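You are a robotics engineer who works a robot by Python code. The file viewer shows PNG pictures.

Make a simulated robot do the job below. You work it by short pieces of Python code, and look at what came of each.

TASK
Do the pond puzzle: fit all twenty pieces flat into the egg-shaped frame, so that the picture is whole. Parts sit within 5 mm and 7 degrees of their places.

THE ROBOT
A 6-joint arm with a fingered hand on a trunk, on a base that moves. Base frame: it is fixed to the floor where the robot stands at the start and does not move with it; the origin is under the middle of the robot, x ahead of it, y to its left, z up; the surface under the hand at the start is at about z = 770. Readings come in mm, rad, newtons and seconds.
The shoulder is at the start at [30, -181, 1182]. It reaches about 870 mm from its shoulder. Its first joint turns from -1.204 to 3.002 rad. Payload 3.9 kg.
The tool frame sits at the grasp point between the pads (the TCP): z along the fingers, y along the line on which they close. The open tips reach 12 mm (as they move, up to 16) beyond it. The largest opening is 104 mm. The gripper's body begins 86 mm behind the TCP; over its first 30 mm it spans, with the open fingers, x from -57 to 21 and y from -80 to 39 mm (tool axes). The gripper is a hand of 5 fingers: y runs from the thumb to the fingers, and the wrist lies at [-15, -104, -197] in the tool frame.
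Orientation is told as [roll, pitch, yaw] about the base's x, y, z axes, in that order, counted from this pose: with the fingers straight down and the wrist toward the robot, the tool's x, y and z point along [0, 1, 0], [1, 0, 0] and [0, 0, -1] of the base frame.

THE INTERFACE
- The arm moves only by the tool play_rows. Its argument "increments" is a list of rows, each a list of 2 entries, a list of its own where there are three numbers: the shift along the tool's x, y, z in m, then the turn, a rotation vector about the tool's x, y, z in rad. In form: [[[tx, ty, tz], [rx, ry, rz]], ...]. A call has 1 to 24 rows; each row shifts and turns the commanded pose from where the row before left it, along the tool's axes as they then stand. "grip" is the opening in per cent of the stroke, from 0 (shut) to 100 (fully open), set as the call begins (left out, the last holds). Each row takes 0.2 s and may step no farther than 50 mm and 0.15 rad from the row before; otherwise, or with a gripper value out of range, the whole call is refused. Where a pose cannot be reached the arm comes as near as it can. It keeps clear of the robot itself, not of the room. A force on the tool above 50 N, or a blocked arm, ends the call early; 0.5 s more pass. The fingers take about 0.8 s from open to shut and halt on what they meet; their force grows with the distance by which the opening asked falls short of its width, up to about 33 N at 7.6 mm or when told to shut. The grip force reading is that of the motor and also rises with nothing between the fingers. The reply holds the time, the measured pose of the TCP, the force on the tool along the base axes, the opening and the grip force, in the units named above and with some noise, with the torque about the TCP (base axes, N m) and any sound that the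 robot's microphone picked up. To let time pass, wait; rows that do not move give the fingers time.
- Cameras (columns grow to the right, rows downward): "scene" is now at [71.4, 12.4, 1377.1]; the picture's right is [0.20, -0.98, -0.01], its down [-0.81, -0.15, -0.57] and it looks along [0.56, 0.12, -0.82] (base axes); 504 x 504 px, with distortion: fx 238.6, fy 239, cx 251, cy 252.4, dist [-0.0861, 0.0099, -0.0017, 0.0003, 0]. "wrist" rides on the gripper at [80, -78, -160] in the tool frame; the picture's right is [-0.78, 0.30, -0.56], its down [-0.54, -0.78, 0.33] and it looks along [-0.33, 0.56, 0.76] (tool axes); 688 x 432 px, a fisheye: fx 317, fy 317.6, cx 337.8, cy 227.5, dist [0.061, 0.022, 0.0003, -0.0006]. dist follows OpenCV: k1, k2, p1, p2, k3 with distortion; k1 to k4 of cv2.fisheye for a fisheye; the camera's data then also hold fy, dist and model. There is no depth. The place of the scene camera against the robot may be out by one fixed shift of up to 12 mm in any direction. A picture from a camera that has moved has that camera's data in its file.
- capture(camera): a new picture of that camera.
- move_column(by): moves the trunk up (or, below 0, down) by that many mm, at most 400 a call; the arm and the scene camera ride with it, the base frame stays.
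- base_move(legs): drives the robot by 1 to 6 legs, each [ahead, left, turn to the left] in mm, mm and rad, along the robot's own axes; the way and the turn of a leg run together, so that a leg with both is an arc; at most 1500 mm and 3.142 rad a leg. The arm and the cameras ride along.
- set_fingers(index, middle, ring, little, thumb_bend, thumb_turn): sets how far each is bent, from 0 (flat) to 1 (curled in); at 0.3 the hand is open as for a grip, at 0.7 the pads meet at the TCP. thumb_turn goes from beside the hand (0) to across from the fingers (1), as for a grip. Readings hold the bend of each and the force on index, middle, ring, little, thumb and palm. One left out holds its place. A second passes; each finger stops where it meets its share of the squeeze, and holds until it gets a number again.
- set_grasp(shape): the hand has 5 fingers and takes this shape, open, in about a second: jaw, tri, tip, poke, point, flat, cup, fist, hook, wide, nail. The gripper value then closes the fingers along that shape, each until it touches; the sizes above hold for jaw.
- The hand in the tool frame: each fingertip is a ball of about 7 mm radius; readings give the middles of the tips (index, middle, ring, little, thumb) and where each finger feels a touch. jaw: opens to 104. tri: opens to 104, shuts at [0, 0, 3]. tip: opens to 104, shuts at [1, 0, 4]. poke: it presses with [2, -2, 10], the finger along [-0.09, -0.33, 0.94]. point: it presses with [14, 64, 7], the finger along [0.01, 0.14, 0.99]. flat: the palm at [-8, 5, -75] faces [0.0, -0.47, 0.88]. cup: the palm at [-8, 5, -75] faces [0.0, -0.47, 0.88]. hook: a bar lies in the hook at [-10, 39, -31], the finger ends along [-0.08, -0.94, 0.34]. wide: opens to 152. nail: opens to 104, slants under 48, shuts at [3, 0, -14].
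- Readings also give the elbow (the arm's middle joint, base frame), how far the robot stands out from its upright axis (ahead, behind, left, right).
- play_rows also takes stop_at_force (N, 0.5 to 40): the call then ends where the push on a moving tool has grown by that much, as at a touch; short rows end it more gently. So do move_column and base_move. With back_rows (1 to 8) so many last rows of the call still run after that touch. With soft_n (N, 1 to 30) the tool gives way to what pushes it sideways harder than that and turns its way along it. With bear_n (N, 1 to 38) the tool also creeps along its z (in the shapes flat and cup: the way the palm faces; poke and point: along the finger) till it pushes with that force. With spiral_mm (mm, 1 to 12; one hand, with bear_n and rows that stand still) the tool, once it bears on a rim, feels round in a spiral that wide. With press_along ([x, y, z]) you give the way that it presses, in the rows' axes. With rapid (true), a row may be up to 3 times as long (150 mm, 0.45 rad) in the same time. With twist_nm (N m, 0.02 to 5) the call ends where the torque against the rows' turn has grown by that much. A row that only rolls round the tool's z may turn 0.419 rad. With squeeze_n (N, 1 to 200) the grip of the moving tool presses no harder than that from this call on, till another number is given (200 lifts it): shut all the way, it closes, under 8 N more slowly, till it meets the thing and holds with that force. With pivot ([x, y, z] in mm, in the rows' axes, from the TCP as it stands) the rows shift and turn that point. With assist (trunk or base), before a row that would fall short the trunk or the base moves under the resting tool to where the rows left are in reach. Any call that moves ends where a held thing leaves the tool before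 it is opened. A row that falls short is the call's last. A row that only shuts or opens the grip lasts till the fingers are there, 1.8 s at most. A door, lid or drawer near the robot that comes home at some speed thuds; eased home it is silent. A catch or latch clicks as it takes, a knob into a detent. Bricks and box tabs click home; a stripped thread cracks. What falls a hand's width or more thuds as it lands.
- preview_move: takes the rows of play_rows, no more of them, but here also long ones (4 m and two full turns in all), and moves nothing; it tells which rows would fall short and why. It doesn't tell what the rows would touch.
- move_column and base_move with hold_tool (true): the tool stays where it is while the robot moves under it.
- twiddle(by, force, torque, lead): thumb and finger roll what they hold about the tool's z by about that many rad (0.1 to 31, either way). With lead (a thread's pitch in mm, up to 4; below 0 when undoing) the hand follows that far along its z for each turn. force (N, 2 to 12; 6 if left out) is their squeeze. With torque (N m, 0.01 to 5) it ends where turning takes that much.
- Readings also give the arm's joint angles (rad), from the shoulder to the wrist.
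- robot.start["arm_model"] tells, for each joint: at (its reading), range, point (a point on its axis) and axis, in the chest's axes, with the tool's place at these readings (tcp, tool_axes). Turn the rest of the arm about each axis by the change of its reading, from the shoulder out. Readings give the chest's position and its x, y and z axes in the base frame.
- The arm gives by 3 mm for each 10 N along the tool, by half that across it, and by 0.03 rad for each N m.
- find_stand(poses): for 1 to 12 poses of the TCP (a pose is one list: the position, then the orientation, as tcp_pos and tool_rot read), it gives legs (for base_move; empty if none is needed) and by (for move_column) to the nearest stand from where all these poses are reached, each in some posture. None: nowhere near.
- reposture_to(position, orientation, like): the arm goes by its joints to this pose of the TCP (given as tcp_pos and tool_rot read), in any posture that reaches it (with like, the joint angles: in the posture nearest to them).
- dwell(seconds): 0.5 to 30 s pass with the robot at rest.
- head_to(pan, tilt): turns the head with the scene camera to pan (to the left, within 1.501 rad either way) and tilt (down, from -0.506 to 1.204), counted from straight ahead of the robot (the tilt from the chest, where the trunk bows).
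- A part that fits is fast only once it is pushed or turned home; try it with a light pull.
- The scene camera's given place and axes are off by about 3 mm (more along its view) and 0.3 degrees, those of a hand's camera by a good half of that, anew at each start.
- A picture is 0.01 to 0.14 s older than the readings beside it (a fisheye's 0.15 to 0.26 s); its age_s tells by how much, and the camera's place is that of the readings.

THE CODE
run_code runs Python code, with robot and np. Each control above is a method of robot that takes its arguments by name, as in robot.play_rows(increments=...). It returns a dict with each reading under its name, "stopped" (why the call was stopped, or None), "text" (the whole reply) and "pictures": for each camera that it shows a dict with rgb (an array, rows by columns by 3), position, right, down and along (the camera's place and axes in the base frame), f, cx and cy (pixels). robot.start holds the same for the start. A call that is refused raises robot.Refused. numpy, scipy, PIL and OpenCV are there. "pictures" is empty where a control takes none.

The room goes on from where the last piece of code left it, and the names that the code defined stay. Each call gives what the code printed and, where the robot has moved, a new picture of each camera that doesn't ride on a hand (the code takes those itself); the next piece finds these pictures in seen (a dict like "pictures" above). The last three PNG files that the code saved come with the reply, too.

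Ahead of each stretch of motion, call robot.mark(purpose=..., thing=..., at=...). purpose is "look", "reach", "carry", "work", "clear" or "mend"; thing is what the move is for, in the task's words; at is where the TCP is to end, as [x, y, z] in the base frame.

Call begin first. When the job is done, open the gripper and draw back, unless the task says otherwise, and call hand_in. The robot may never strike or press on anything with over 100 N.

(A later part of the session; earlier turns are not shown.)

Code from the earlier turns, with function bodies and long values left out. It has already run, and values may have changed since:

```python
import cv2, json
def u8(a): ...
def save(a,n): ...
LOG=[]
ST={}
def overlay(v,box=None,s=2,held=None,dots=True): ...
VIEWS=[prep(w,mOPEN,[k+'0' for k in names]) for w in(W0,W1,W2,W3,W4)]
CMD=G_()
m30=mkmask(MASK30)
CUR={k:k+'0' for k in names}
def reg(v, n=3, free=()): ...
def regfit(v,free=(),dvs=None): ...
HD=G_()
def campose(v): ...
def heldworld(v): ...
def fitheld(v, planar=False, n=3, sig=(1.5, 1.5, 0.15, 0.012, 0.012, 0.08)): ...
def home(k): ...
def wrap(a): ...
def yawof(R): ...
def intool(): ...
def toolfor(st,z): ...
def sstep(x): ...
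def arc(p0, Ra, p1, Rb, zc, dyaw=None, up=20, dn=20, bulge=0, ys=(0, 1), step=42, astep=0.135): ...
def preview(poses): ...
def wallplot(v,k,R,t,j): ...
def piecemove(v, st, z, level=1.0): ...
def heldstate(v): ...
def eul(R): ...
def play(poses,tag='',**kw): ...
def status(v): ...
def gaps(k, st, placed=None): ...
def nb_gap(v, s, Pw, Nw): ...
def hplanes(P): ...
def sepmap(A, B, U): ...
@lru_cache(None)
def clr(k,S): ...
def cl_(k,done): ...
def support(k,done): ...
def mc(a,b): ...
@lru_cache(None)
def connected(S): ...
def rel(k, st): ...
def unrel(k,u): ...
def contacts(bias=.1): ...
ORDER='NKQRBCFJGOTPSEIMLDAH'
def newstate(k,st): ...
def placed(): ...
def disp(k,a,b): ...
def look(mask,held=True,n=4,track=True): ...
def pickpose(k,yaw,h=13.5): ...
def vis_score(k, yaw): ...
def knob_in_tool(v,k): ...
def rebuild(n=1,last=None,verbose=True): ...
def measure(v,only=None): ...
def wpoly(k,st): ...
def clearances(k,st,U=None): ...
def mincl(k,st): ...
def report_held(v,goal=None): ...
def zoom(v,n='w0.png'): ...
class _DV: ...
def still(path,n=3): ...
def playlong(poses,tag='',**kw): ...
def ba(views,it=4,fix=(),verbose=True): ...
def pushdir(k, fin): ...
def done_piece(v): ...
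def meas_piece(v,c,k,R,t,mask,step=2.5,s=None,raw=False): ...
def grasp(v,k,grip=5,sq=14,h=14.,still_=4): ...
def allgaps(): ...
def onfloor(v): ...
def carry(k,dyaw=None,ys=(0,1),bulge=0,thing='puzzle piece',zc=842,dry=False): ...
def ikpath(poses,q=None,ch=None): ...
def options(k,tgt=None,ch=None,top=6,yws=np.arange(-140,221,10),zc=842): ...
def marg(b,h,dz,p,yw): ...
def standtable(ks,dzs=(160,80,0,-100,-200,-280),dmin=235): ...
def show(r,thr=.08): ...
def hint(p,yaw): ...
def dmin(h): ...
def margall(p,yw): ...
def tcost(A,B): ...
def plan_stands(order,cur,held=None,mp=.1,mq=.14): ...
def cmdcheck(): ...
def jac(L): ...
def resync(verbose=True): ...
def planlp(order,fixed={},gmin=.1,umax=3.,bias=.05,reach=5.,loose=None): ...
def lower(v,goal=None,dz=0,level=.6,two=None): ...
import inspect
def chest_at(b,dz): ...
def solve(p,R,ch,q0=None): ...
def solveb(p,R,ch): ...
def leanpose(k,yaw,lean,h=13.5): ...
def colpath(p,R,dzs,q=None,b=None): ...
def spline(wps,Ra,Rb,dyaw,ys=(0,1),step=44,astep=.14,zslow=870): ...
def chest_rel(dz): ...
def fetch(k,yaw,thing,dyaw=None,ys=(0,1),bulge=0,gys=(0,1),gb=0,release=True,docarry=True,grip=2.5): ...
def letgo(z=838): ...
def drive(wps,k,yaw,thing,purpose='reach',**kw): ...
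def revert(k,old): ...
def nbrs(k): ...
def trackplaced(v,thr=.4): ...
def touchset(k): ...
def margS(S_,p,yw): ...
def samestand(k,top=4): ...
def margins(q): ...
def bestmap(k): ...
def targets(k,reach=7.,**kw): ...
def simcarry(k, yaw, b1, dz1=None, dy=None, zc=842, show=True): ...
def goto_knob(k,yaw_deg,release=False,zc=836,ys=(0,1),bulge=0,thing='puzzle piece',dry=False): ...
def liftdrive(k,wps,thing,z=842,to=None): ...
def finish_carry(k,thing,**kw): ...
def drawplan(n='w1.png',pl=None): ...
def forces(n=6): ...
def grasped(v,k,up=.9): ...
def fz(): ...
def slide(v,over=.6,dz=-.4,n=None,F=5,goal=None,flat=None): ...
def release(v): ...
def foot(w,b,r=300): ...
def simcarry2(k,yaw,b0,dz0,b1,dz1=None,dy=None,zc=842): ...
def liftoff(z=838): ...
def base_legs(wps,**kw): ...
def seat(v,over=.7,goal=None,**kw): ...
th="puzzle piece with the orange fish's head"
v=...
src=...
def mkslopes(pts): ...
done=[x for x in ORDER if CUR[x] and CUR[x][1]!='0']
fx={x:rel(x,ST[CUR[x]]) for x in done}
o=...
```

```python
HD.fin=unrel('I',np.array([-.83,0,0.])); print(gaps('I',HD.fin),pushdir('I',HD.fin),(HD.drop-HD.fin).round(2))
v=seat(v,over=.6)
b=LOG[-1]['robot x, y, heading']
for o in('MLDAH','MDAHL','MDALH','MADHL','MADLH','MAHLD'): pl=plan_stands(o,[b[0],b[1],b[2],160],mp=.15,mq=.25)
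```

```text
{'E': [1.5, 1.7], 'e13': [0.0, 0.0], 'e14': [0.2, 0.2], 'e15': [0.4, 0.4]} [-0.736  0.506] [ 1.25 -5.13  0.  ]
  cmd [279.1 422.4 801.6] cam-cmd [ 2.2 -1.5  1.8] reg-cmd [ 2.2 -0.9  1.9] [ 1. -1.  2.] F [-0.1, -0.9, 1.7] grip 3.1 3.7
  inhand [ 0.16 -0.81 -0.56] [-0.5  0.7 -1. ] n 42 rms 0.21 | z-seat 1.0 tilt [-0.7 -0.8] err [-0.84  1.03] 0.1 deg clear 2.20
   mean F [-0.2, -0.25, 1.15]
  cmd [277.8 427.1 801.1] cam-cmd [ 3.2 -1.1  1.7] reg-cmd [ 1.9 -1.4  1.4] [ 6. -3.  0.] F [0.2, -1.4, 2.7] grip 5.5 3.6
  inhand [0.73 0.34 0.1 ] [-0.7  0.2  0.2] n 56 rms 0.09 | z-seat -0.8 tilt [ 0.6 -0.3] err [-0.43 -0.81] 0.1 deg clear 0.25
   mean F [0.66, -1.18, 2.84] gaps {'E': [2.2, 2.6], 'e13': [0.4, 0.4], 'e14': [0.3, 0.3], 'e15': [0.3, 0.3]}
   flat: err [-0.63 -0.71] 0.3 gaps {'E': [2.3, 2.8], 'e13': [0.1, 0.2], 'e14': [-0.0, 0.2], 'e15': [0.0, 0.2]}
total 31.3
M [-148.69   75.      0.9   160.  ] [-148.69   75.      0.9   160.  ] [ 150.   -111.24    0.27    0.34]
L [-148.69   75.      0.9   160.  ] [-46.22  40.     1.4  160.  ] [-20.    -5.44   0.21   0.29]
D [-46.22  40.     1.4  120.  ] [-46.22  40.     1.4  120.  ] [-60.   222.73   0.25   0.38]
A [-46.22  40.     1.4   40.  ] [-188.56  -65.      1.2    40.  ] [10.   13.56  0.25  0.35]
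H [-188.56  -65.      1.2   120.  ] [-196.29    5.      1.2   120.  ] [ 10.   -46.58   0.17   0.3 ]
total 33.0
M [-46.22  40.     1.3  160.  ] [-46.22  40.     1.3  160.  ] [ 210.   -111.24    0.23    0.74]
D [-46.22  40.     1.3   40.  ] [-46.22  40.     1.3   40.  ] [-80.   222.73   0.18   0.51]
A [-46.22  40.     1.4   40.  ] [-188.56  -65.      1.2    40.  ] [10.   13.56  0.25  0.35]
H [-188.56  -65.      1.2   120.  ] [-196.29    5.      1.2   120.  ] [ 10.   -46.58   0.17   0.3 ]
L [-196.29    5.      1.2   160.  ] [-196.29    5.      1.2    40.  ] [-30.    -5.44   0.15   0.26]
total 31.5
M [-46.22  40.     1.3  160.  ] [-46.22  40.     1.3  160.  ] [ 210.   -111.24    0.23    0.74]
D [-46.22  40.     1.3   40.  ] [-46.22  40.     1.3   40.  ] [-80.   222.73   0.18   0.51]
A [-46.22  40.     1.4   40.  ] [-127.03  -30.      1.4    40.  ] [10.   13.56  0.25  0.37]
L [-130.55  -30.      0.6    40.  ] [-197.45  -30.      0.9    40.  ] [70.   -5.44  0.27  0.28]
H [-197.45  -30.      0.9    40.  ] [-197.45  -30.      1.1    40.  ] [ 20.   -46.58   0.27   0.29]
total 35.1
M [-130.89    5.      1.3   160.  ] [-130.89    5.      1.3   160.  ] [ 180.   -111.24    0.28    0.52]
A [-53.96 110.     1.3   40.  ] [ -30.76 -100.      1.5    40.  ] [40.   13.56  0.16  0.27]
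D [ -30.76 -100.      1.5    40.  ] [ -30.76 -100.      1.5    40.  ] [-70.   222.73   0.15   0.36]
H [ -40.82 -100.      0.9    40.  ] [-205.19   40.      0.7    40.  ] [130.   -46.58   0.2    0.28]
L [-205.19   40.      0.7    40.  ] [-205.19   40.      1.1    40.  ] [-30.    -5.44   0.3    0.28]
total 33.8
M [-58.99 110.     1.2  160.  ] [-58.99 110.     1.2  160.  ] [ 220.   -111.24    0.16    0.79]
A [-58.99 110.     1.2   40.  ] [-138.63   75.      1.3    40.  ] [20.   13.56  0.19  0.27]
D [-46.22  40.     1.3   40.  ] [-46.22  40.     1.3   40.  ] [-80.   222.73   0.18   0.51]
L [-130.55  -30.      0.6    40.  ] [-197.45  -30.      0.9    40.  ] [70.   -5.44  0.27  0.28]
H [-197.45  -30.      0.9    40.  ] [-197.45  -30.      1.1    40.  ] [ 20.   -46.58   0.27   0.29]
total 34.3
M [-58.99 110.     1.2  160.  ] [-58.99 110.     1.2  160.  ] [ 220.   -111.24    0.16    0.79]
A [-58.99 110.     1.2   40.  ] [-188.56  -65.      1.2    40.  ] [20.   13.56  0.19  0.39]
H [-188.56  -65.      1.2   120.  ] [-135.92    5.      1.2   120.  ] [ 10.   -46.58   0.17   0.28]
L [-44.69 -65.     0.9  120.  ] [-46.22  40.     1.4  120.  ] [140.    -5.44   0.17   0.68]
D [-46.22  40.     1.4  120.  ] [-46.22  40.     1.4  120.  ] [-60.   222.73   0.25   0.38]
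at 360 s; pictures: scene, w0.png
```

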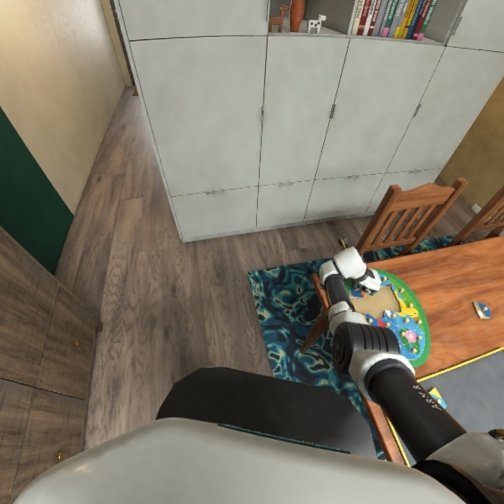

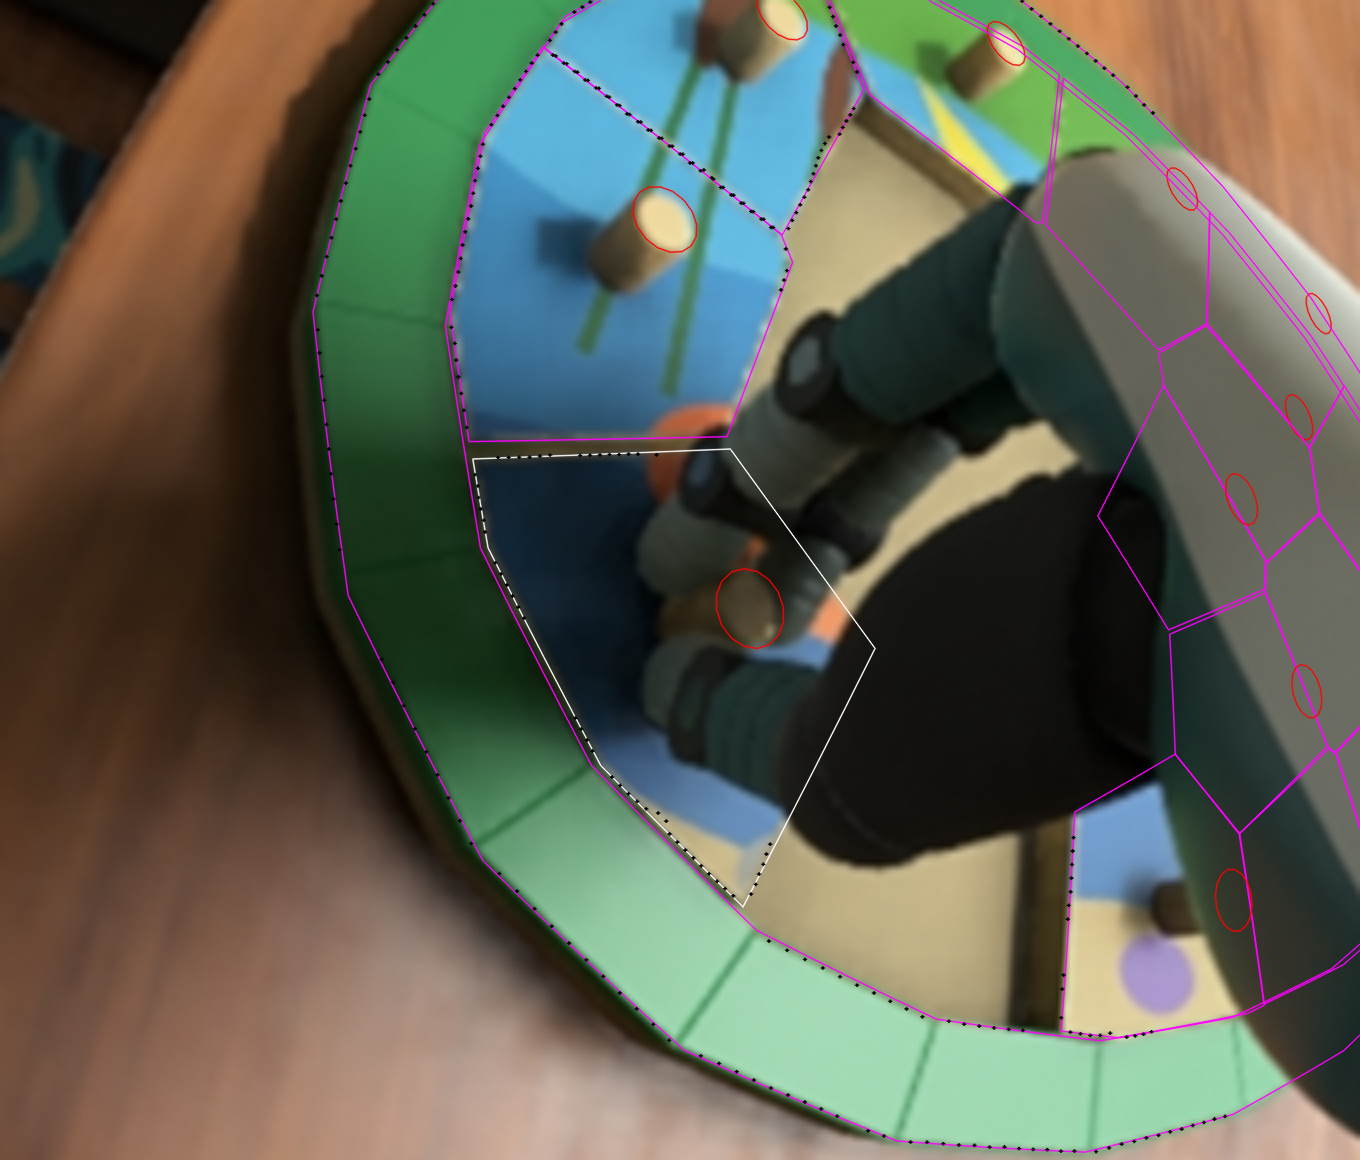

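```python
ORDER='NKQRBCFJGOTPSEIMDALH'; SLOPES=mkslopes([(1,10),(1.4,6),(1.8,4),(2.2,2.5),(3,.6)]); planlp=planlp2
v=slide(v,goal=HD.fin+[.15,.75,0],dz=-.1); zoom(v)
```

```text
cmd [278.6 428.5 801. ] cam-cmd [ 1.5 -1.7  0.9] reg-cmd [ 1.4 -2.1  1.4] [ 5. -3.  2.] F [0.3, -3.5, 3.1] grip 4.7 3.1
  inhand [ 0.34  0.13 -0.45] [0.4 0.6 0.3] n 51 rms 0.11 | z-seat -0.5 tilt [-0.3 -0.5] err [-0.09 -0.08] 0.4 deg clear -0.21
   mean F [0.17, -3.31, 4.16] gaps {'E': [1.5, 2.1], 'e13': [-0.2, -0.1], 'e14': [-0.1, 0.2], 'e15': [0.3, 0.6]}
   flat: err [-0.26  0.08] 0.2 gaps {'E': [1.6, 2.0], 'e13': [-0.3, -0.3], 'e14': [-0.2, -0.1], 'e15': [0.1, 0.2]}
at 362 s; pictures: scene, w0.png
```

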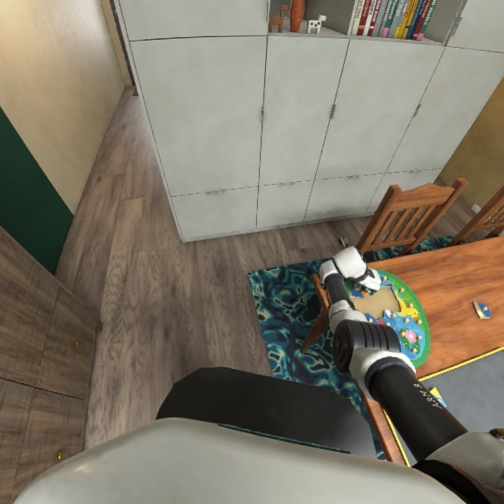

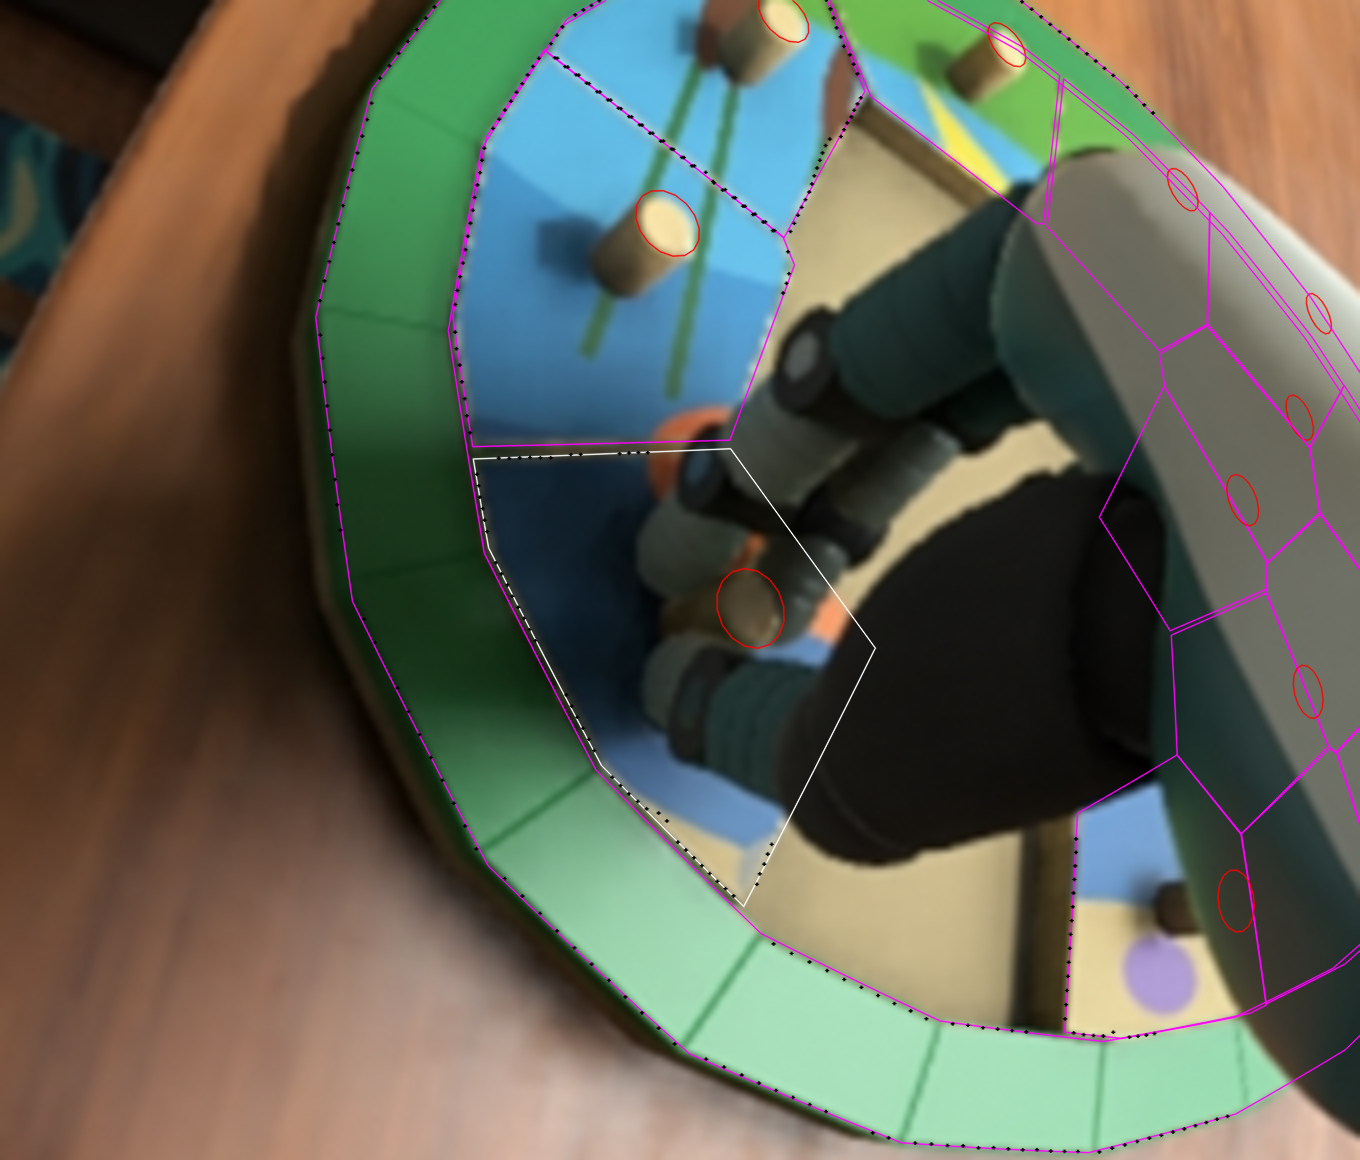

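```python
def goto_knob(k,yaw_deg,release=False,zc=836,ys=(0,1),bulge=0,thing='puzzle piece',dry=False):
    yaw=np.radians(yaw_deg); p,R=pickpose(k,yaw,42.); y0=yawof(CMD.R); h=LOG[-1]['robot x, y, heading'][2]
    dy=(wrap(yaw-h))-(wrap(y0-h)); c=[]
    for ys_,bl in [(ys,bulge)]+[(a,b) for b in(0,50,-50,100,-100,160) for a in((0,1),(0,.7),(.3,1))]:
        path=arc(CMD.p,CMD.R,p,R,max(zc,p[2]),dyaw=dy,up=24 if CMD.p[2]<825 else 0,dn=0,ys=ys_,bulge=bl,step=44,astep=.14); Q,mg=ikpath(path)
        c.append((min(mg.min(),.2)-len(path)*.004-abs(bl)*2e-4-len(c)*1e-4,mg.min(),ys_,bl,path))
    c.sort(key=lambda x:-x[0]); pv='model'
    for sc,m,ys_,bl,path in c[:5]:
        if m<-.05: break
        pv=preview(path)
        if not pv: break
    print('  reach',ys_,bl,'rows',len(path),'margin',round(m,2),pv or '')
    if dry or pv: return None
    robot.mark(purpose='reach',thing=thing,at=[float(x) for x in pickpose(k,yaw)[0]])
    playlong(path,'reach',grip=30)
    v=look(m30,held=False); status(v); return v
w=release(v); o=options('M'); print(o)
th="puzzle piece with the duck's back and a reed"
if o and o[0][1]>.15: v=fetch('M',o[0][2],th,dyaw=o[0][3],ys=o[0][4],bulge=o[0][5])
```

```text
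release moved I [0. 0.] 0.0 tool axes [0. 0.] gaps {'E': [1.6, 2.0], 'e13': [-0.3, -0.3], 'e14': [-0.2, -0.1], 'e15': [0.1, 0.2]}
[(-0.024, 0.3, 160, -111, (0, 1), 0, 0.11), (-0.031, 0.38, 170, -111, (0, 1), 0, 0.11), (-0.034, 0.31, 180, -111, (0, 1), 0, 0.1), (-0.104, 0.21, 150, -111, (0, 1), 0, 0.11), (-0.116, 0.22, 190, -111, (0, 1), 0, 0.08), (-0.185, 0.11, 140, -111, (0, 1), 0, 0.1)]
  reach (0, 1) 0 rows 26 margin 0.23 
  cmd [386.2  39.9 828.8] cam-cmd [ 0.5 -2.5  1. ] reg-cmd [ 0.4 -1.2  1.1] [ 5. -9. -6.] F [-0.3, 0.8, -0.1] grip 0.0 30.6
  knob [-0.7  2.8 42.9]
  grip 11.6 5.3 [5.4, 5.7, 0.0, 0.0, 9.0, 0.1] [-0.7, -0.1, 0.8] 374.9
  grasp turned it 1.3 deg; sd [0.095 0.06  0.004] n 40 rms 0.08 in tool [-1.6  1.6 15.2]
  plan M final [-0.978  1.39  -0.   ] (as they lie [-1.058  0.568  0.007] ) drop off [-3.777 -6.262  0.005] clear 2.92 viol 0.0 last [2.2, 1.1, 1.4] [2.1, 1.5, 1.8]
   final gaps {'E': [1.0, 1.1], 'P': [-0.7, -1.0], 'S': [-0.0, 0.0]}
  carry (0, 1) 0 842 margin 0.34 end 0.48
  shifted:  I(0.8,-0.3,-0.3)
  BA n 33153 px 0.119 EG [165.31 118.58   0.2 ]; d [0.28]; df [0.75]; zr [787.55]; wr [21.14]; zt [786.94]; zb [781.15]; zp [789.84]; he [-1.16  1.3  -1.59  2.59 -3.83 -0.38]; fr [360.33 327.29  -1.46]
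  plan M final [-0.992  1.409 -0.   ] (as they lie [-1.261  0.447 -0.   ] ) drop off [-3.787 -6.239  0.005] clear 2.92 viol 0.0 last [2.1, 0.9, 1.4] [2.1, 1.5, 1.8]
   final gaps {'E': [1.1, 1.1], 'P': [-0.7, -1.0], 'S': [-0.0, 0.0]}
  cmd [384.4 396.5 818.3] cam-cmd [ 0.4 -1.   1.5] reg-cmd [ 0.  -0.6  1.2] [ 1. -1.  1.] F [0.1, -0.3, 0.5] grip 1.8 3.8
  inhand [ 0.46 -1.03 -0.22] [ 0.2 -0.6  1.1] n 35 rms 0.05 | z-seat 15.0 tilt [-0.4  0.5] err [-0.89 -1.35] 1.1 deg clear 3.42
   B3 [1.25  0.334 0.007] {'C': [0.5, 0.1], 'G': [0.4, 0.4], 'J': [0.2, -0.1], 'R': [0.3, 0.5], 'N': [-0.2, -0.2], 'K': [0.3, 0.5]}
   C3 [ 1.14  -0.08   0.016] {'G': [-0.0, 0.3], 'B': [0.1, 0.5], 'K': [-0.2, 0.1], 'Q': [0.1, 1.0], 'T': [0.3, 0.8]}
   E1 [-1.171  0.797 -0.005] {'I': [0.0, 0.5], 'S': [0.2, -0.0], 'e11': [-0.4, -0.5], 'e12': [-0.2, -0.4], 'e13': [0.0, -0.1]}
   F2 [ 2.11   0.417 -0.001] {'R': [0.4, 0.2], 'J': [0.7, 0.1], 'O': [0.2, -0.0], 'e19': [0.4, 0.3], 'e20': [0.0, 0.0]}
   G1 [1.432 0.227 0.011] {'B': [0.4, 0.4], 'C': [0.3, -0.0], 'J': [1.0, 0.9]}
   I2 [-1.047  1.102 -0.014] {'E': [0.5, 0.0], 'e13': [0.7, 0.5], 'e14': [1.2, 0.7], 'e15': [1.2, 0.8]}
   J2 [2.018 0.101 0.014] {'B': [-0.1, 0.2], 'G': [0.9, 1.0], 'O': [0.0, 0.3], 'F': [0.1, 0.7]}
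   K3 [0.451 0.529 0.001] {'Q': [0.1, 0.1], 'C': [0.1, -0.2], 'B': [0.5, 0.3], 'N': [0.3, 0.0], 'e1': [0.1, 0.1], 'e2': [0.0, 0.1], 'e3': [0.1, 0.1]}
   N5 [0.435 0.92  0.007] {'K': [0.0, 0.3], 'B': [-0.2, -0.2], 'R': [0.0, 0.3], 'e22': [0.7, 0.8], 'e23': [0.4, 0.6], 'e0': [0.1, 0.3], 'e1': [-0.1, 0.1]}
   O2 [2.624 0.214 0.004] {'F': [-0.0, 0.2], 'J': [0.3, 0.0], 'e17': [0.7, 0.8], 'e18': [0.3, 0.5], 'e19': [0.1, 0.1]}
   P3 [ 0.445 -0.176  0.007] {'S': [1.0, 1.3], 'T': [1.3, 1.6], 'e6': [0.7, 0.8], 'e7': [0.8, 1.1], 'e8': [1.2, 1.4]}
   Q1 [0.661 0.1   0.   ] {'T': [-0.1, -0.1], 'C': [1.0, 0.1], 'K': [0.1, 0.1], 'e3': [0.3, 0.3], 'e4': [0.4, 0.4], 'e5': [0.5, 0.5]}
   R4 [1.565 0.789 0.002] {'N': [0.3, 0.0], 'B': [0.5, 0.3], 'F': [0.2, 0.4], 'e20': [0.6, 0.6], 'e21': [0.3, 0.4], 'e22': [-0.1, -0.0]}
   S1 [-0.703  0.278 -0.001] {'E': [-0.0, 0.2], 'P': [1.3, 1.0], 'e8': [0.2, 0.2], 'e9': [0.1, 0.1], 'e10': [0.0, -0.0], 'e11': [0.0, -0.0]}
   T2 [ 1.326 -0.022  0.002] {'P': [1.6, 1.3], 'C': [0.8, 0.3], 'Q': [-0.1, -0.1], 'e5': [0.4, 0.5], 'e6': [0.7, 0.8]}
at 381 s; pictures: scene, w1.png, w0.png
```

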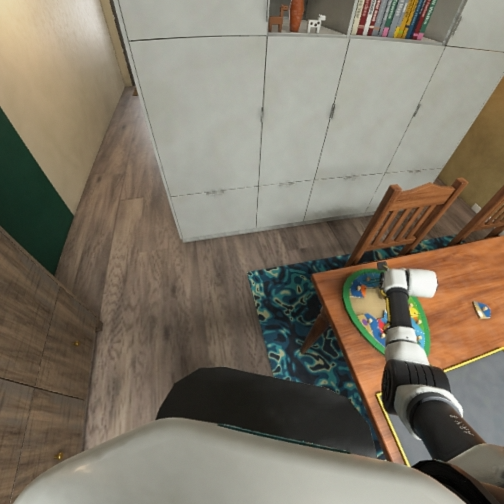

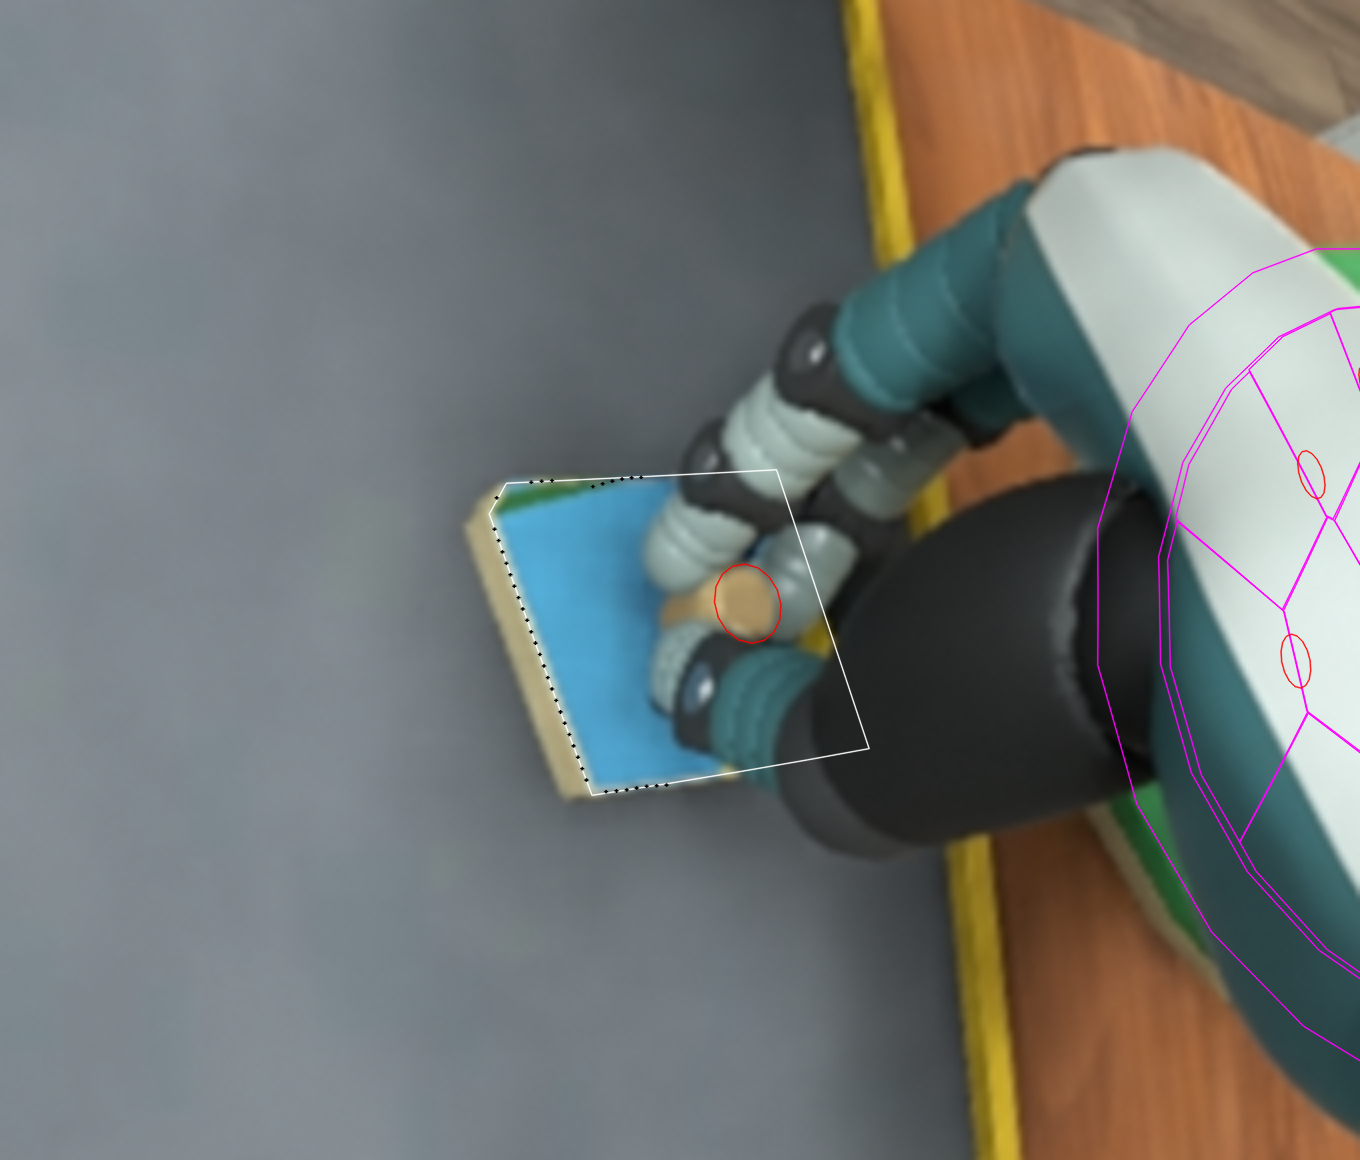

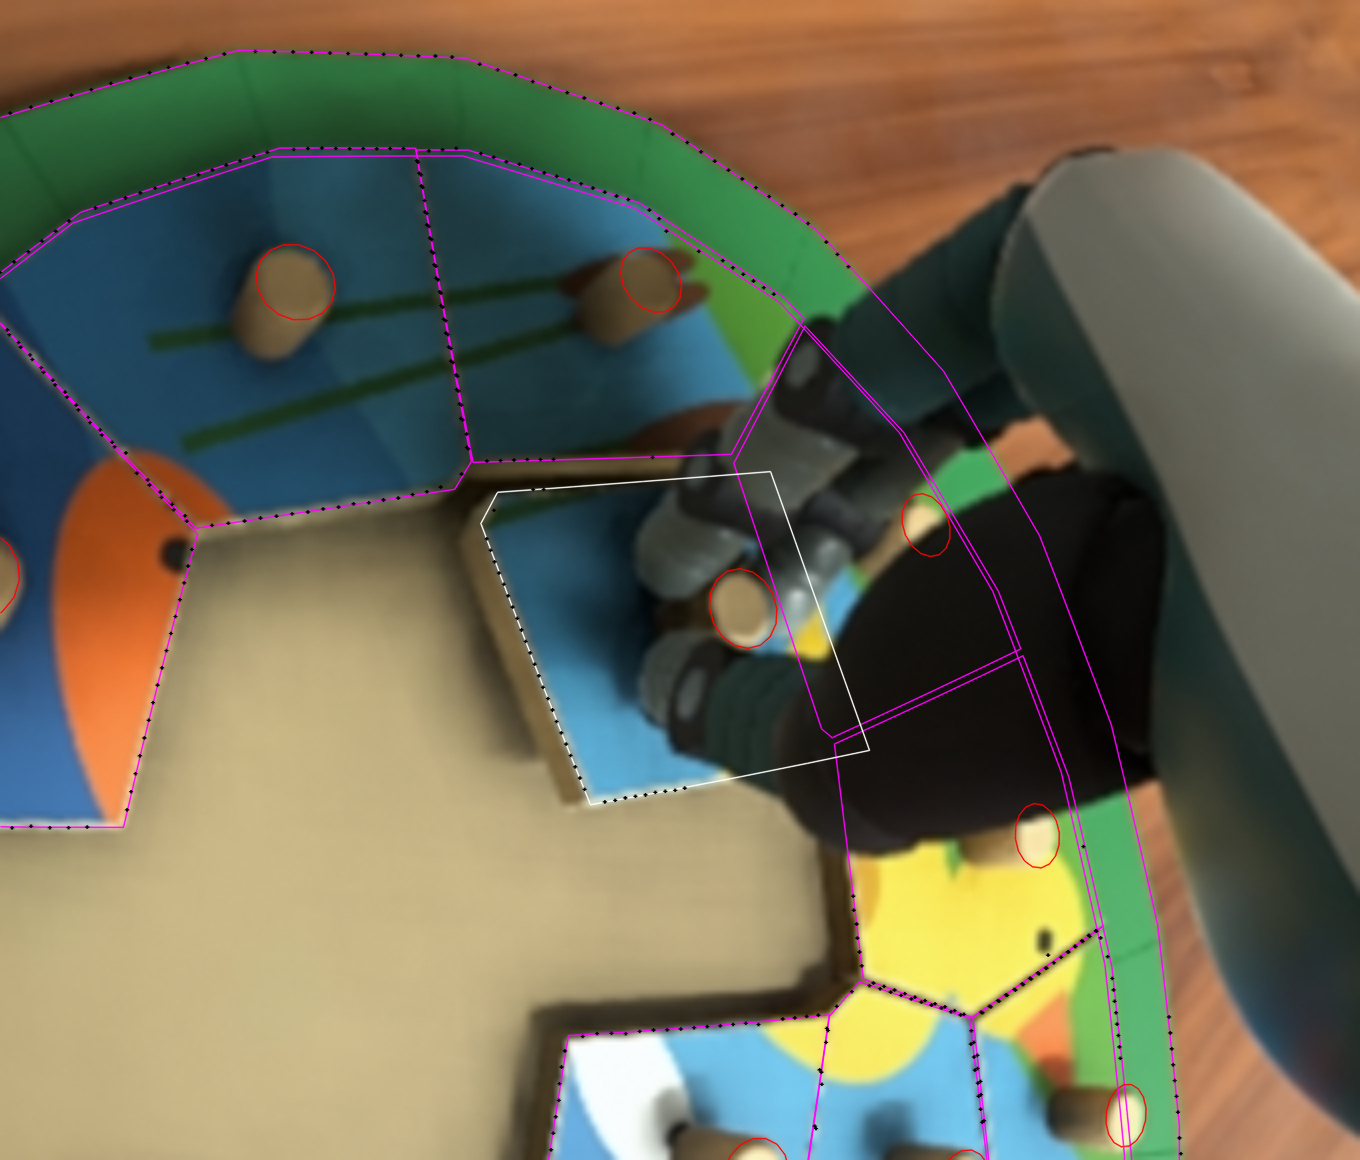

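```python
save(overlay(v,(40,140,300,400),5),'w0.png'); save(u8(cv2.resize(v['rgb'][140:400,40:300],None,fx=5,fy=5,interpolation=cv2.INTER_CUBIC)),'w1.png')
wr=[x for x in VIEWS if 'log' in x and LOG[x['log']]['tag']=='open'][-1]; zoom(wr,'w2.png')
```

```text
at 381 s; pictures: w0.png, w1.png, w2.png
```

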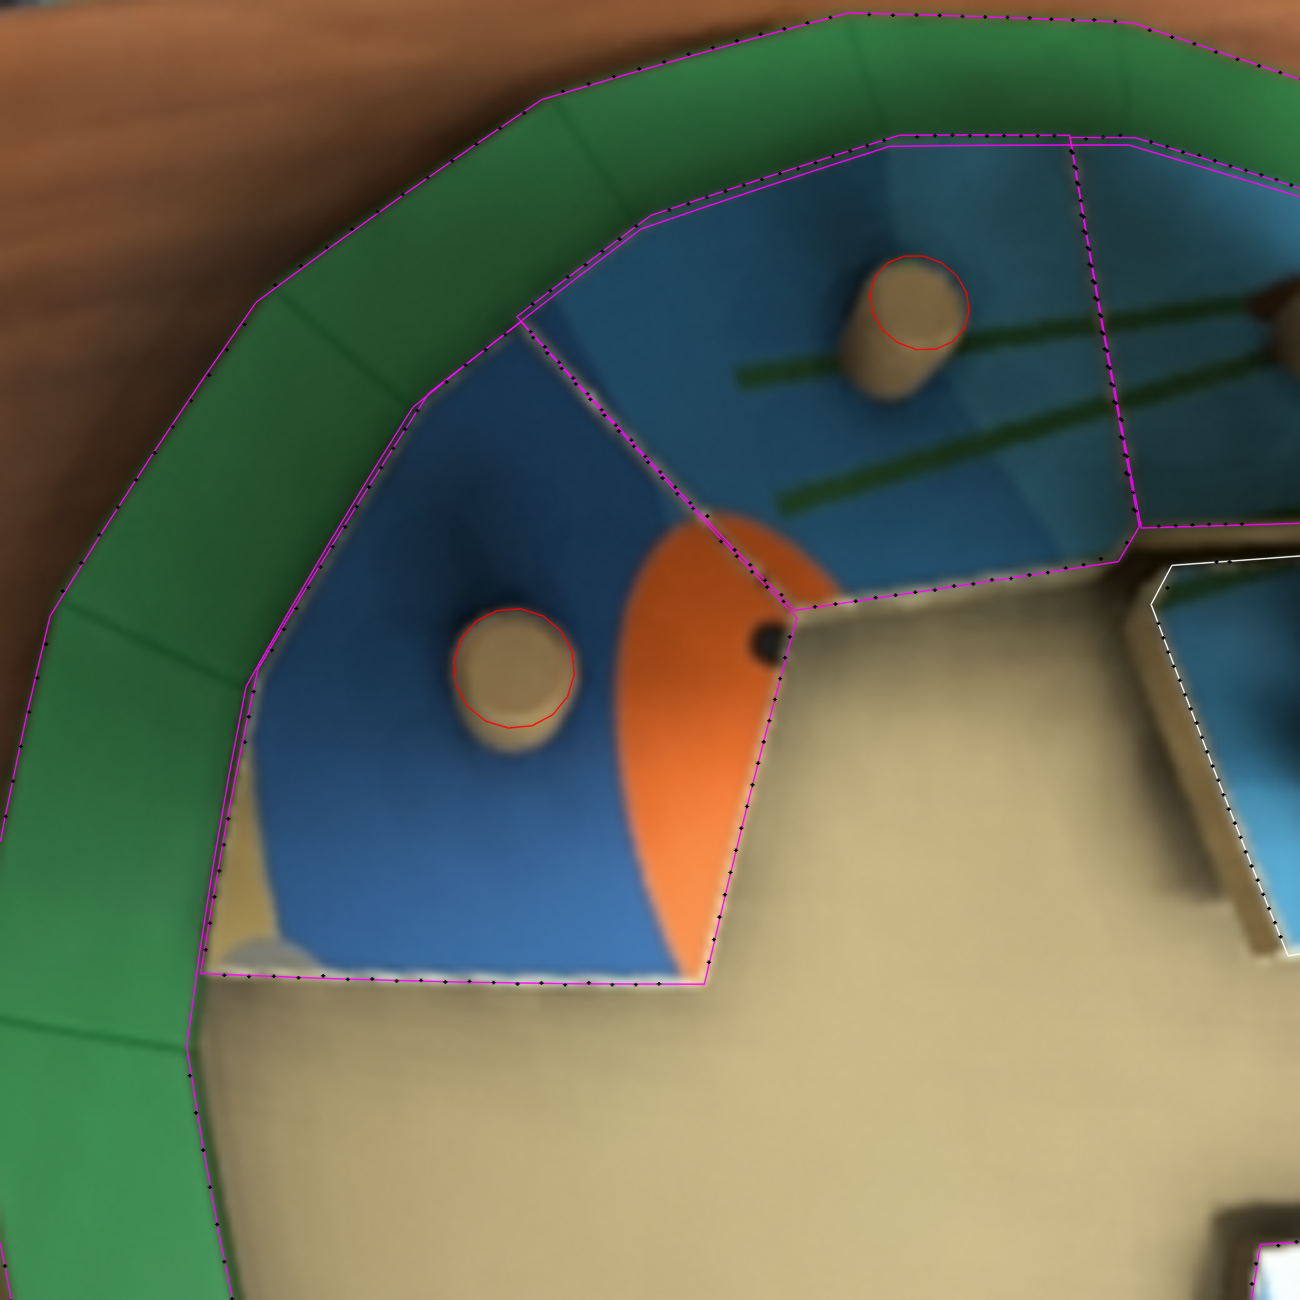

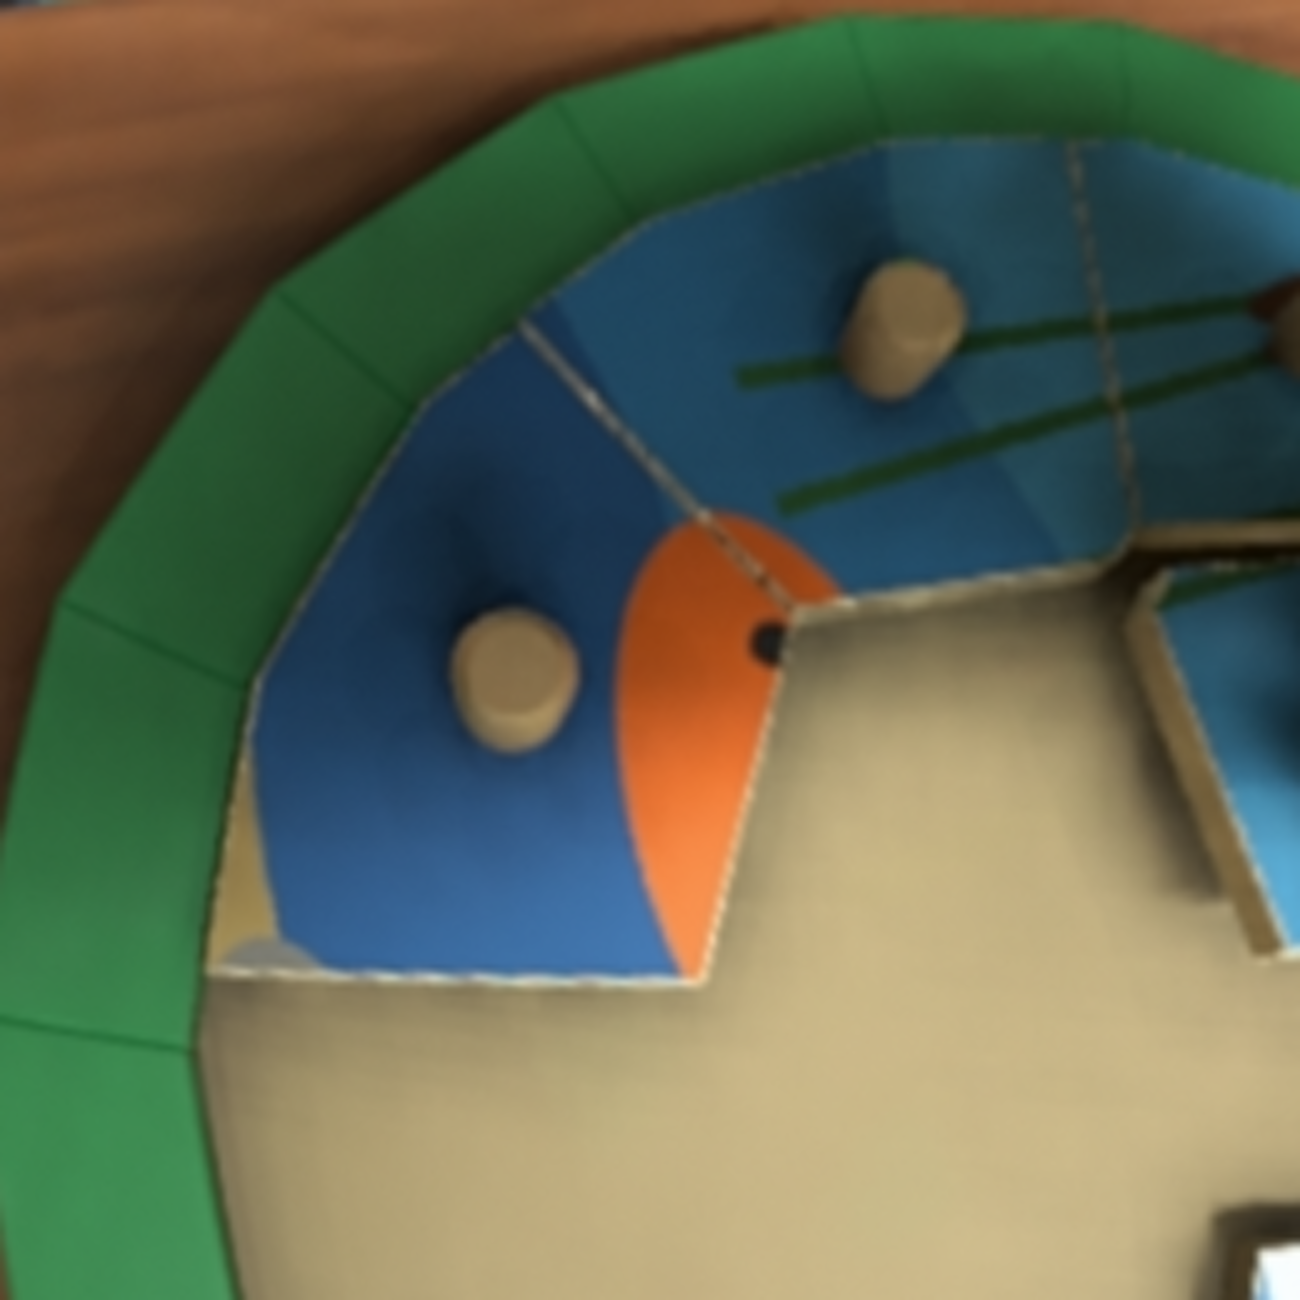

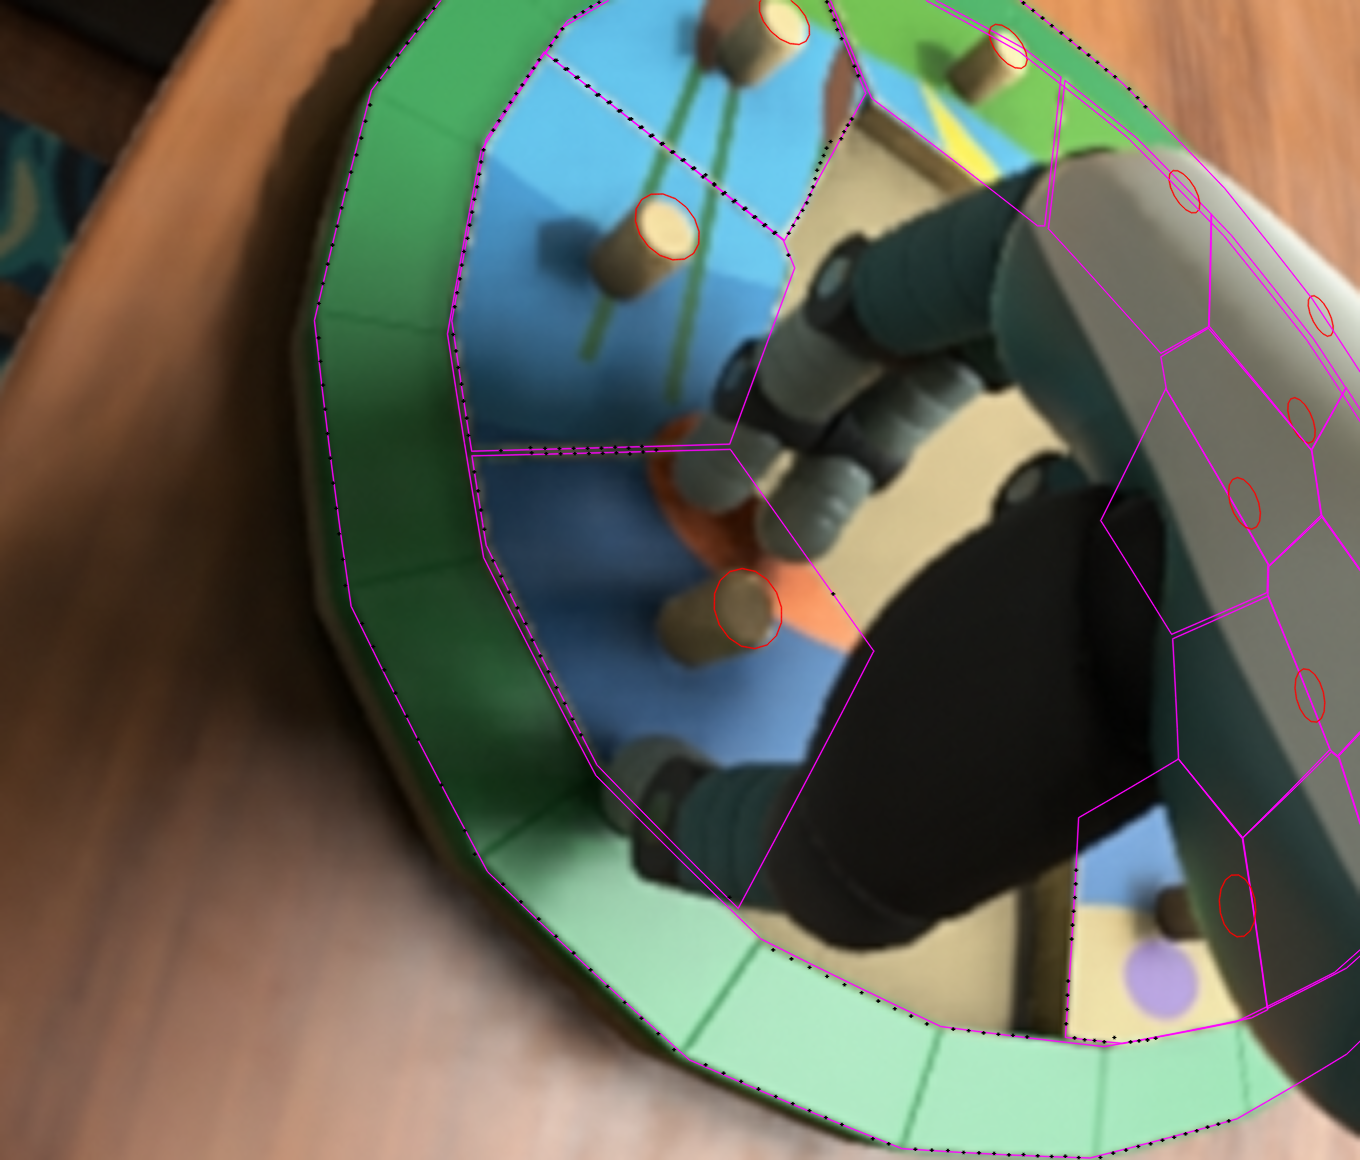

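```python
print(pushdir('M',HD.fin)); v=seat(v,over=.8)
```

```text
[0.901 0.786]
  cmd [385.3 397.8 803.2] cam-cmd [ 0.4 -0.6  1. ] reg-cmd [ 0.3 -0.5  1.4] [ 4.  0. -0.] F [-0.5, -0.9, 1.5] grip 3.2 3.4
  inhand [ 0.72 -0.7  -0.22] [0.2 0.1 1.9] n 41 rms 0.05 | z-seat 0.1 tilt [-0.  -0.6] err [0.57 0.07] 0.7 deg clear 2.11
   mean F [-0.41, -0.23, 1.73]
  cmd [389.2 404.7 802.7] cam-cmd [-0.2 -1.5  1.8] reg-cmd [-0.2 -0.5  1.5] [ 8. -2.  5.] F [-1.9, -1.3, 1.4] grip 2.6 3.4
  inhand [ 0.43  0.07 -0.06] [ 0.   0.3 -0.2] n 40 rms 0.07 | z-seat -0.4 tilt [-0.1 -0.5] err [0.39 0.29] 0.1 deg clear -1.38
   mean F [-2.25, -1.21, 2.64] gaps {'E': [1.1, 1.1], 'P': [-1.1, -1.4], 'S': [-0.4, -0.3]}
   flat: err [0.16 0.29] -0.1 gaps {'E': [1.0, 1.0], 'P': [-0.8, -1.2], 'S': [-0.3, -0.3]}
at 386 s; pictures: scene, w0.png
```

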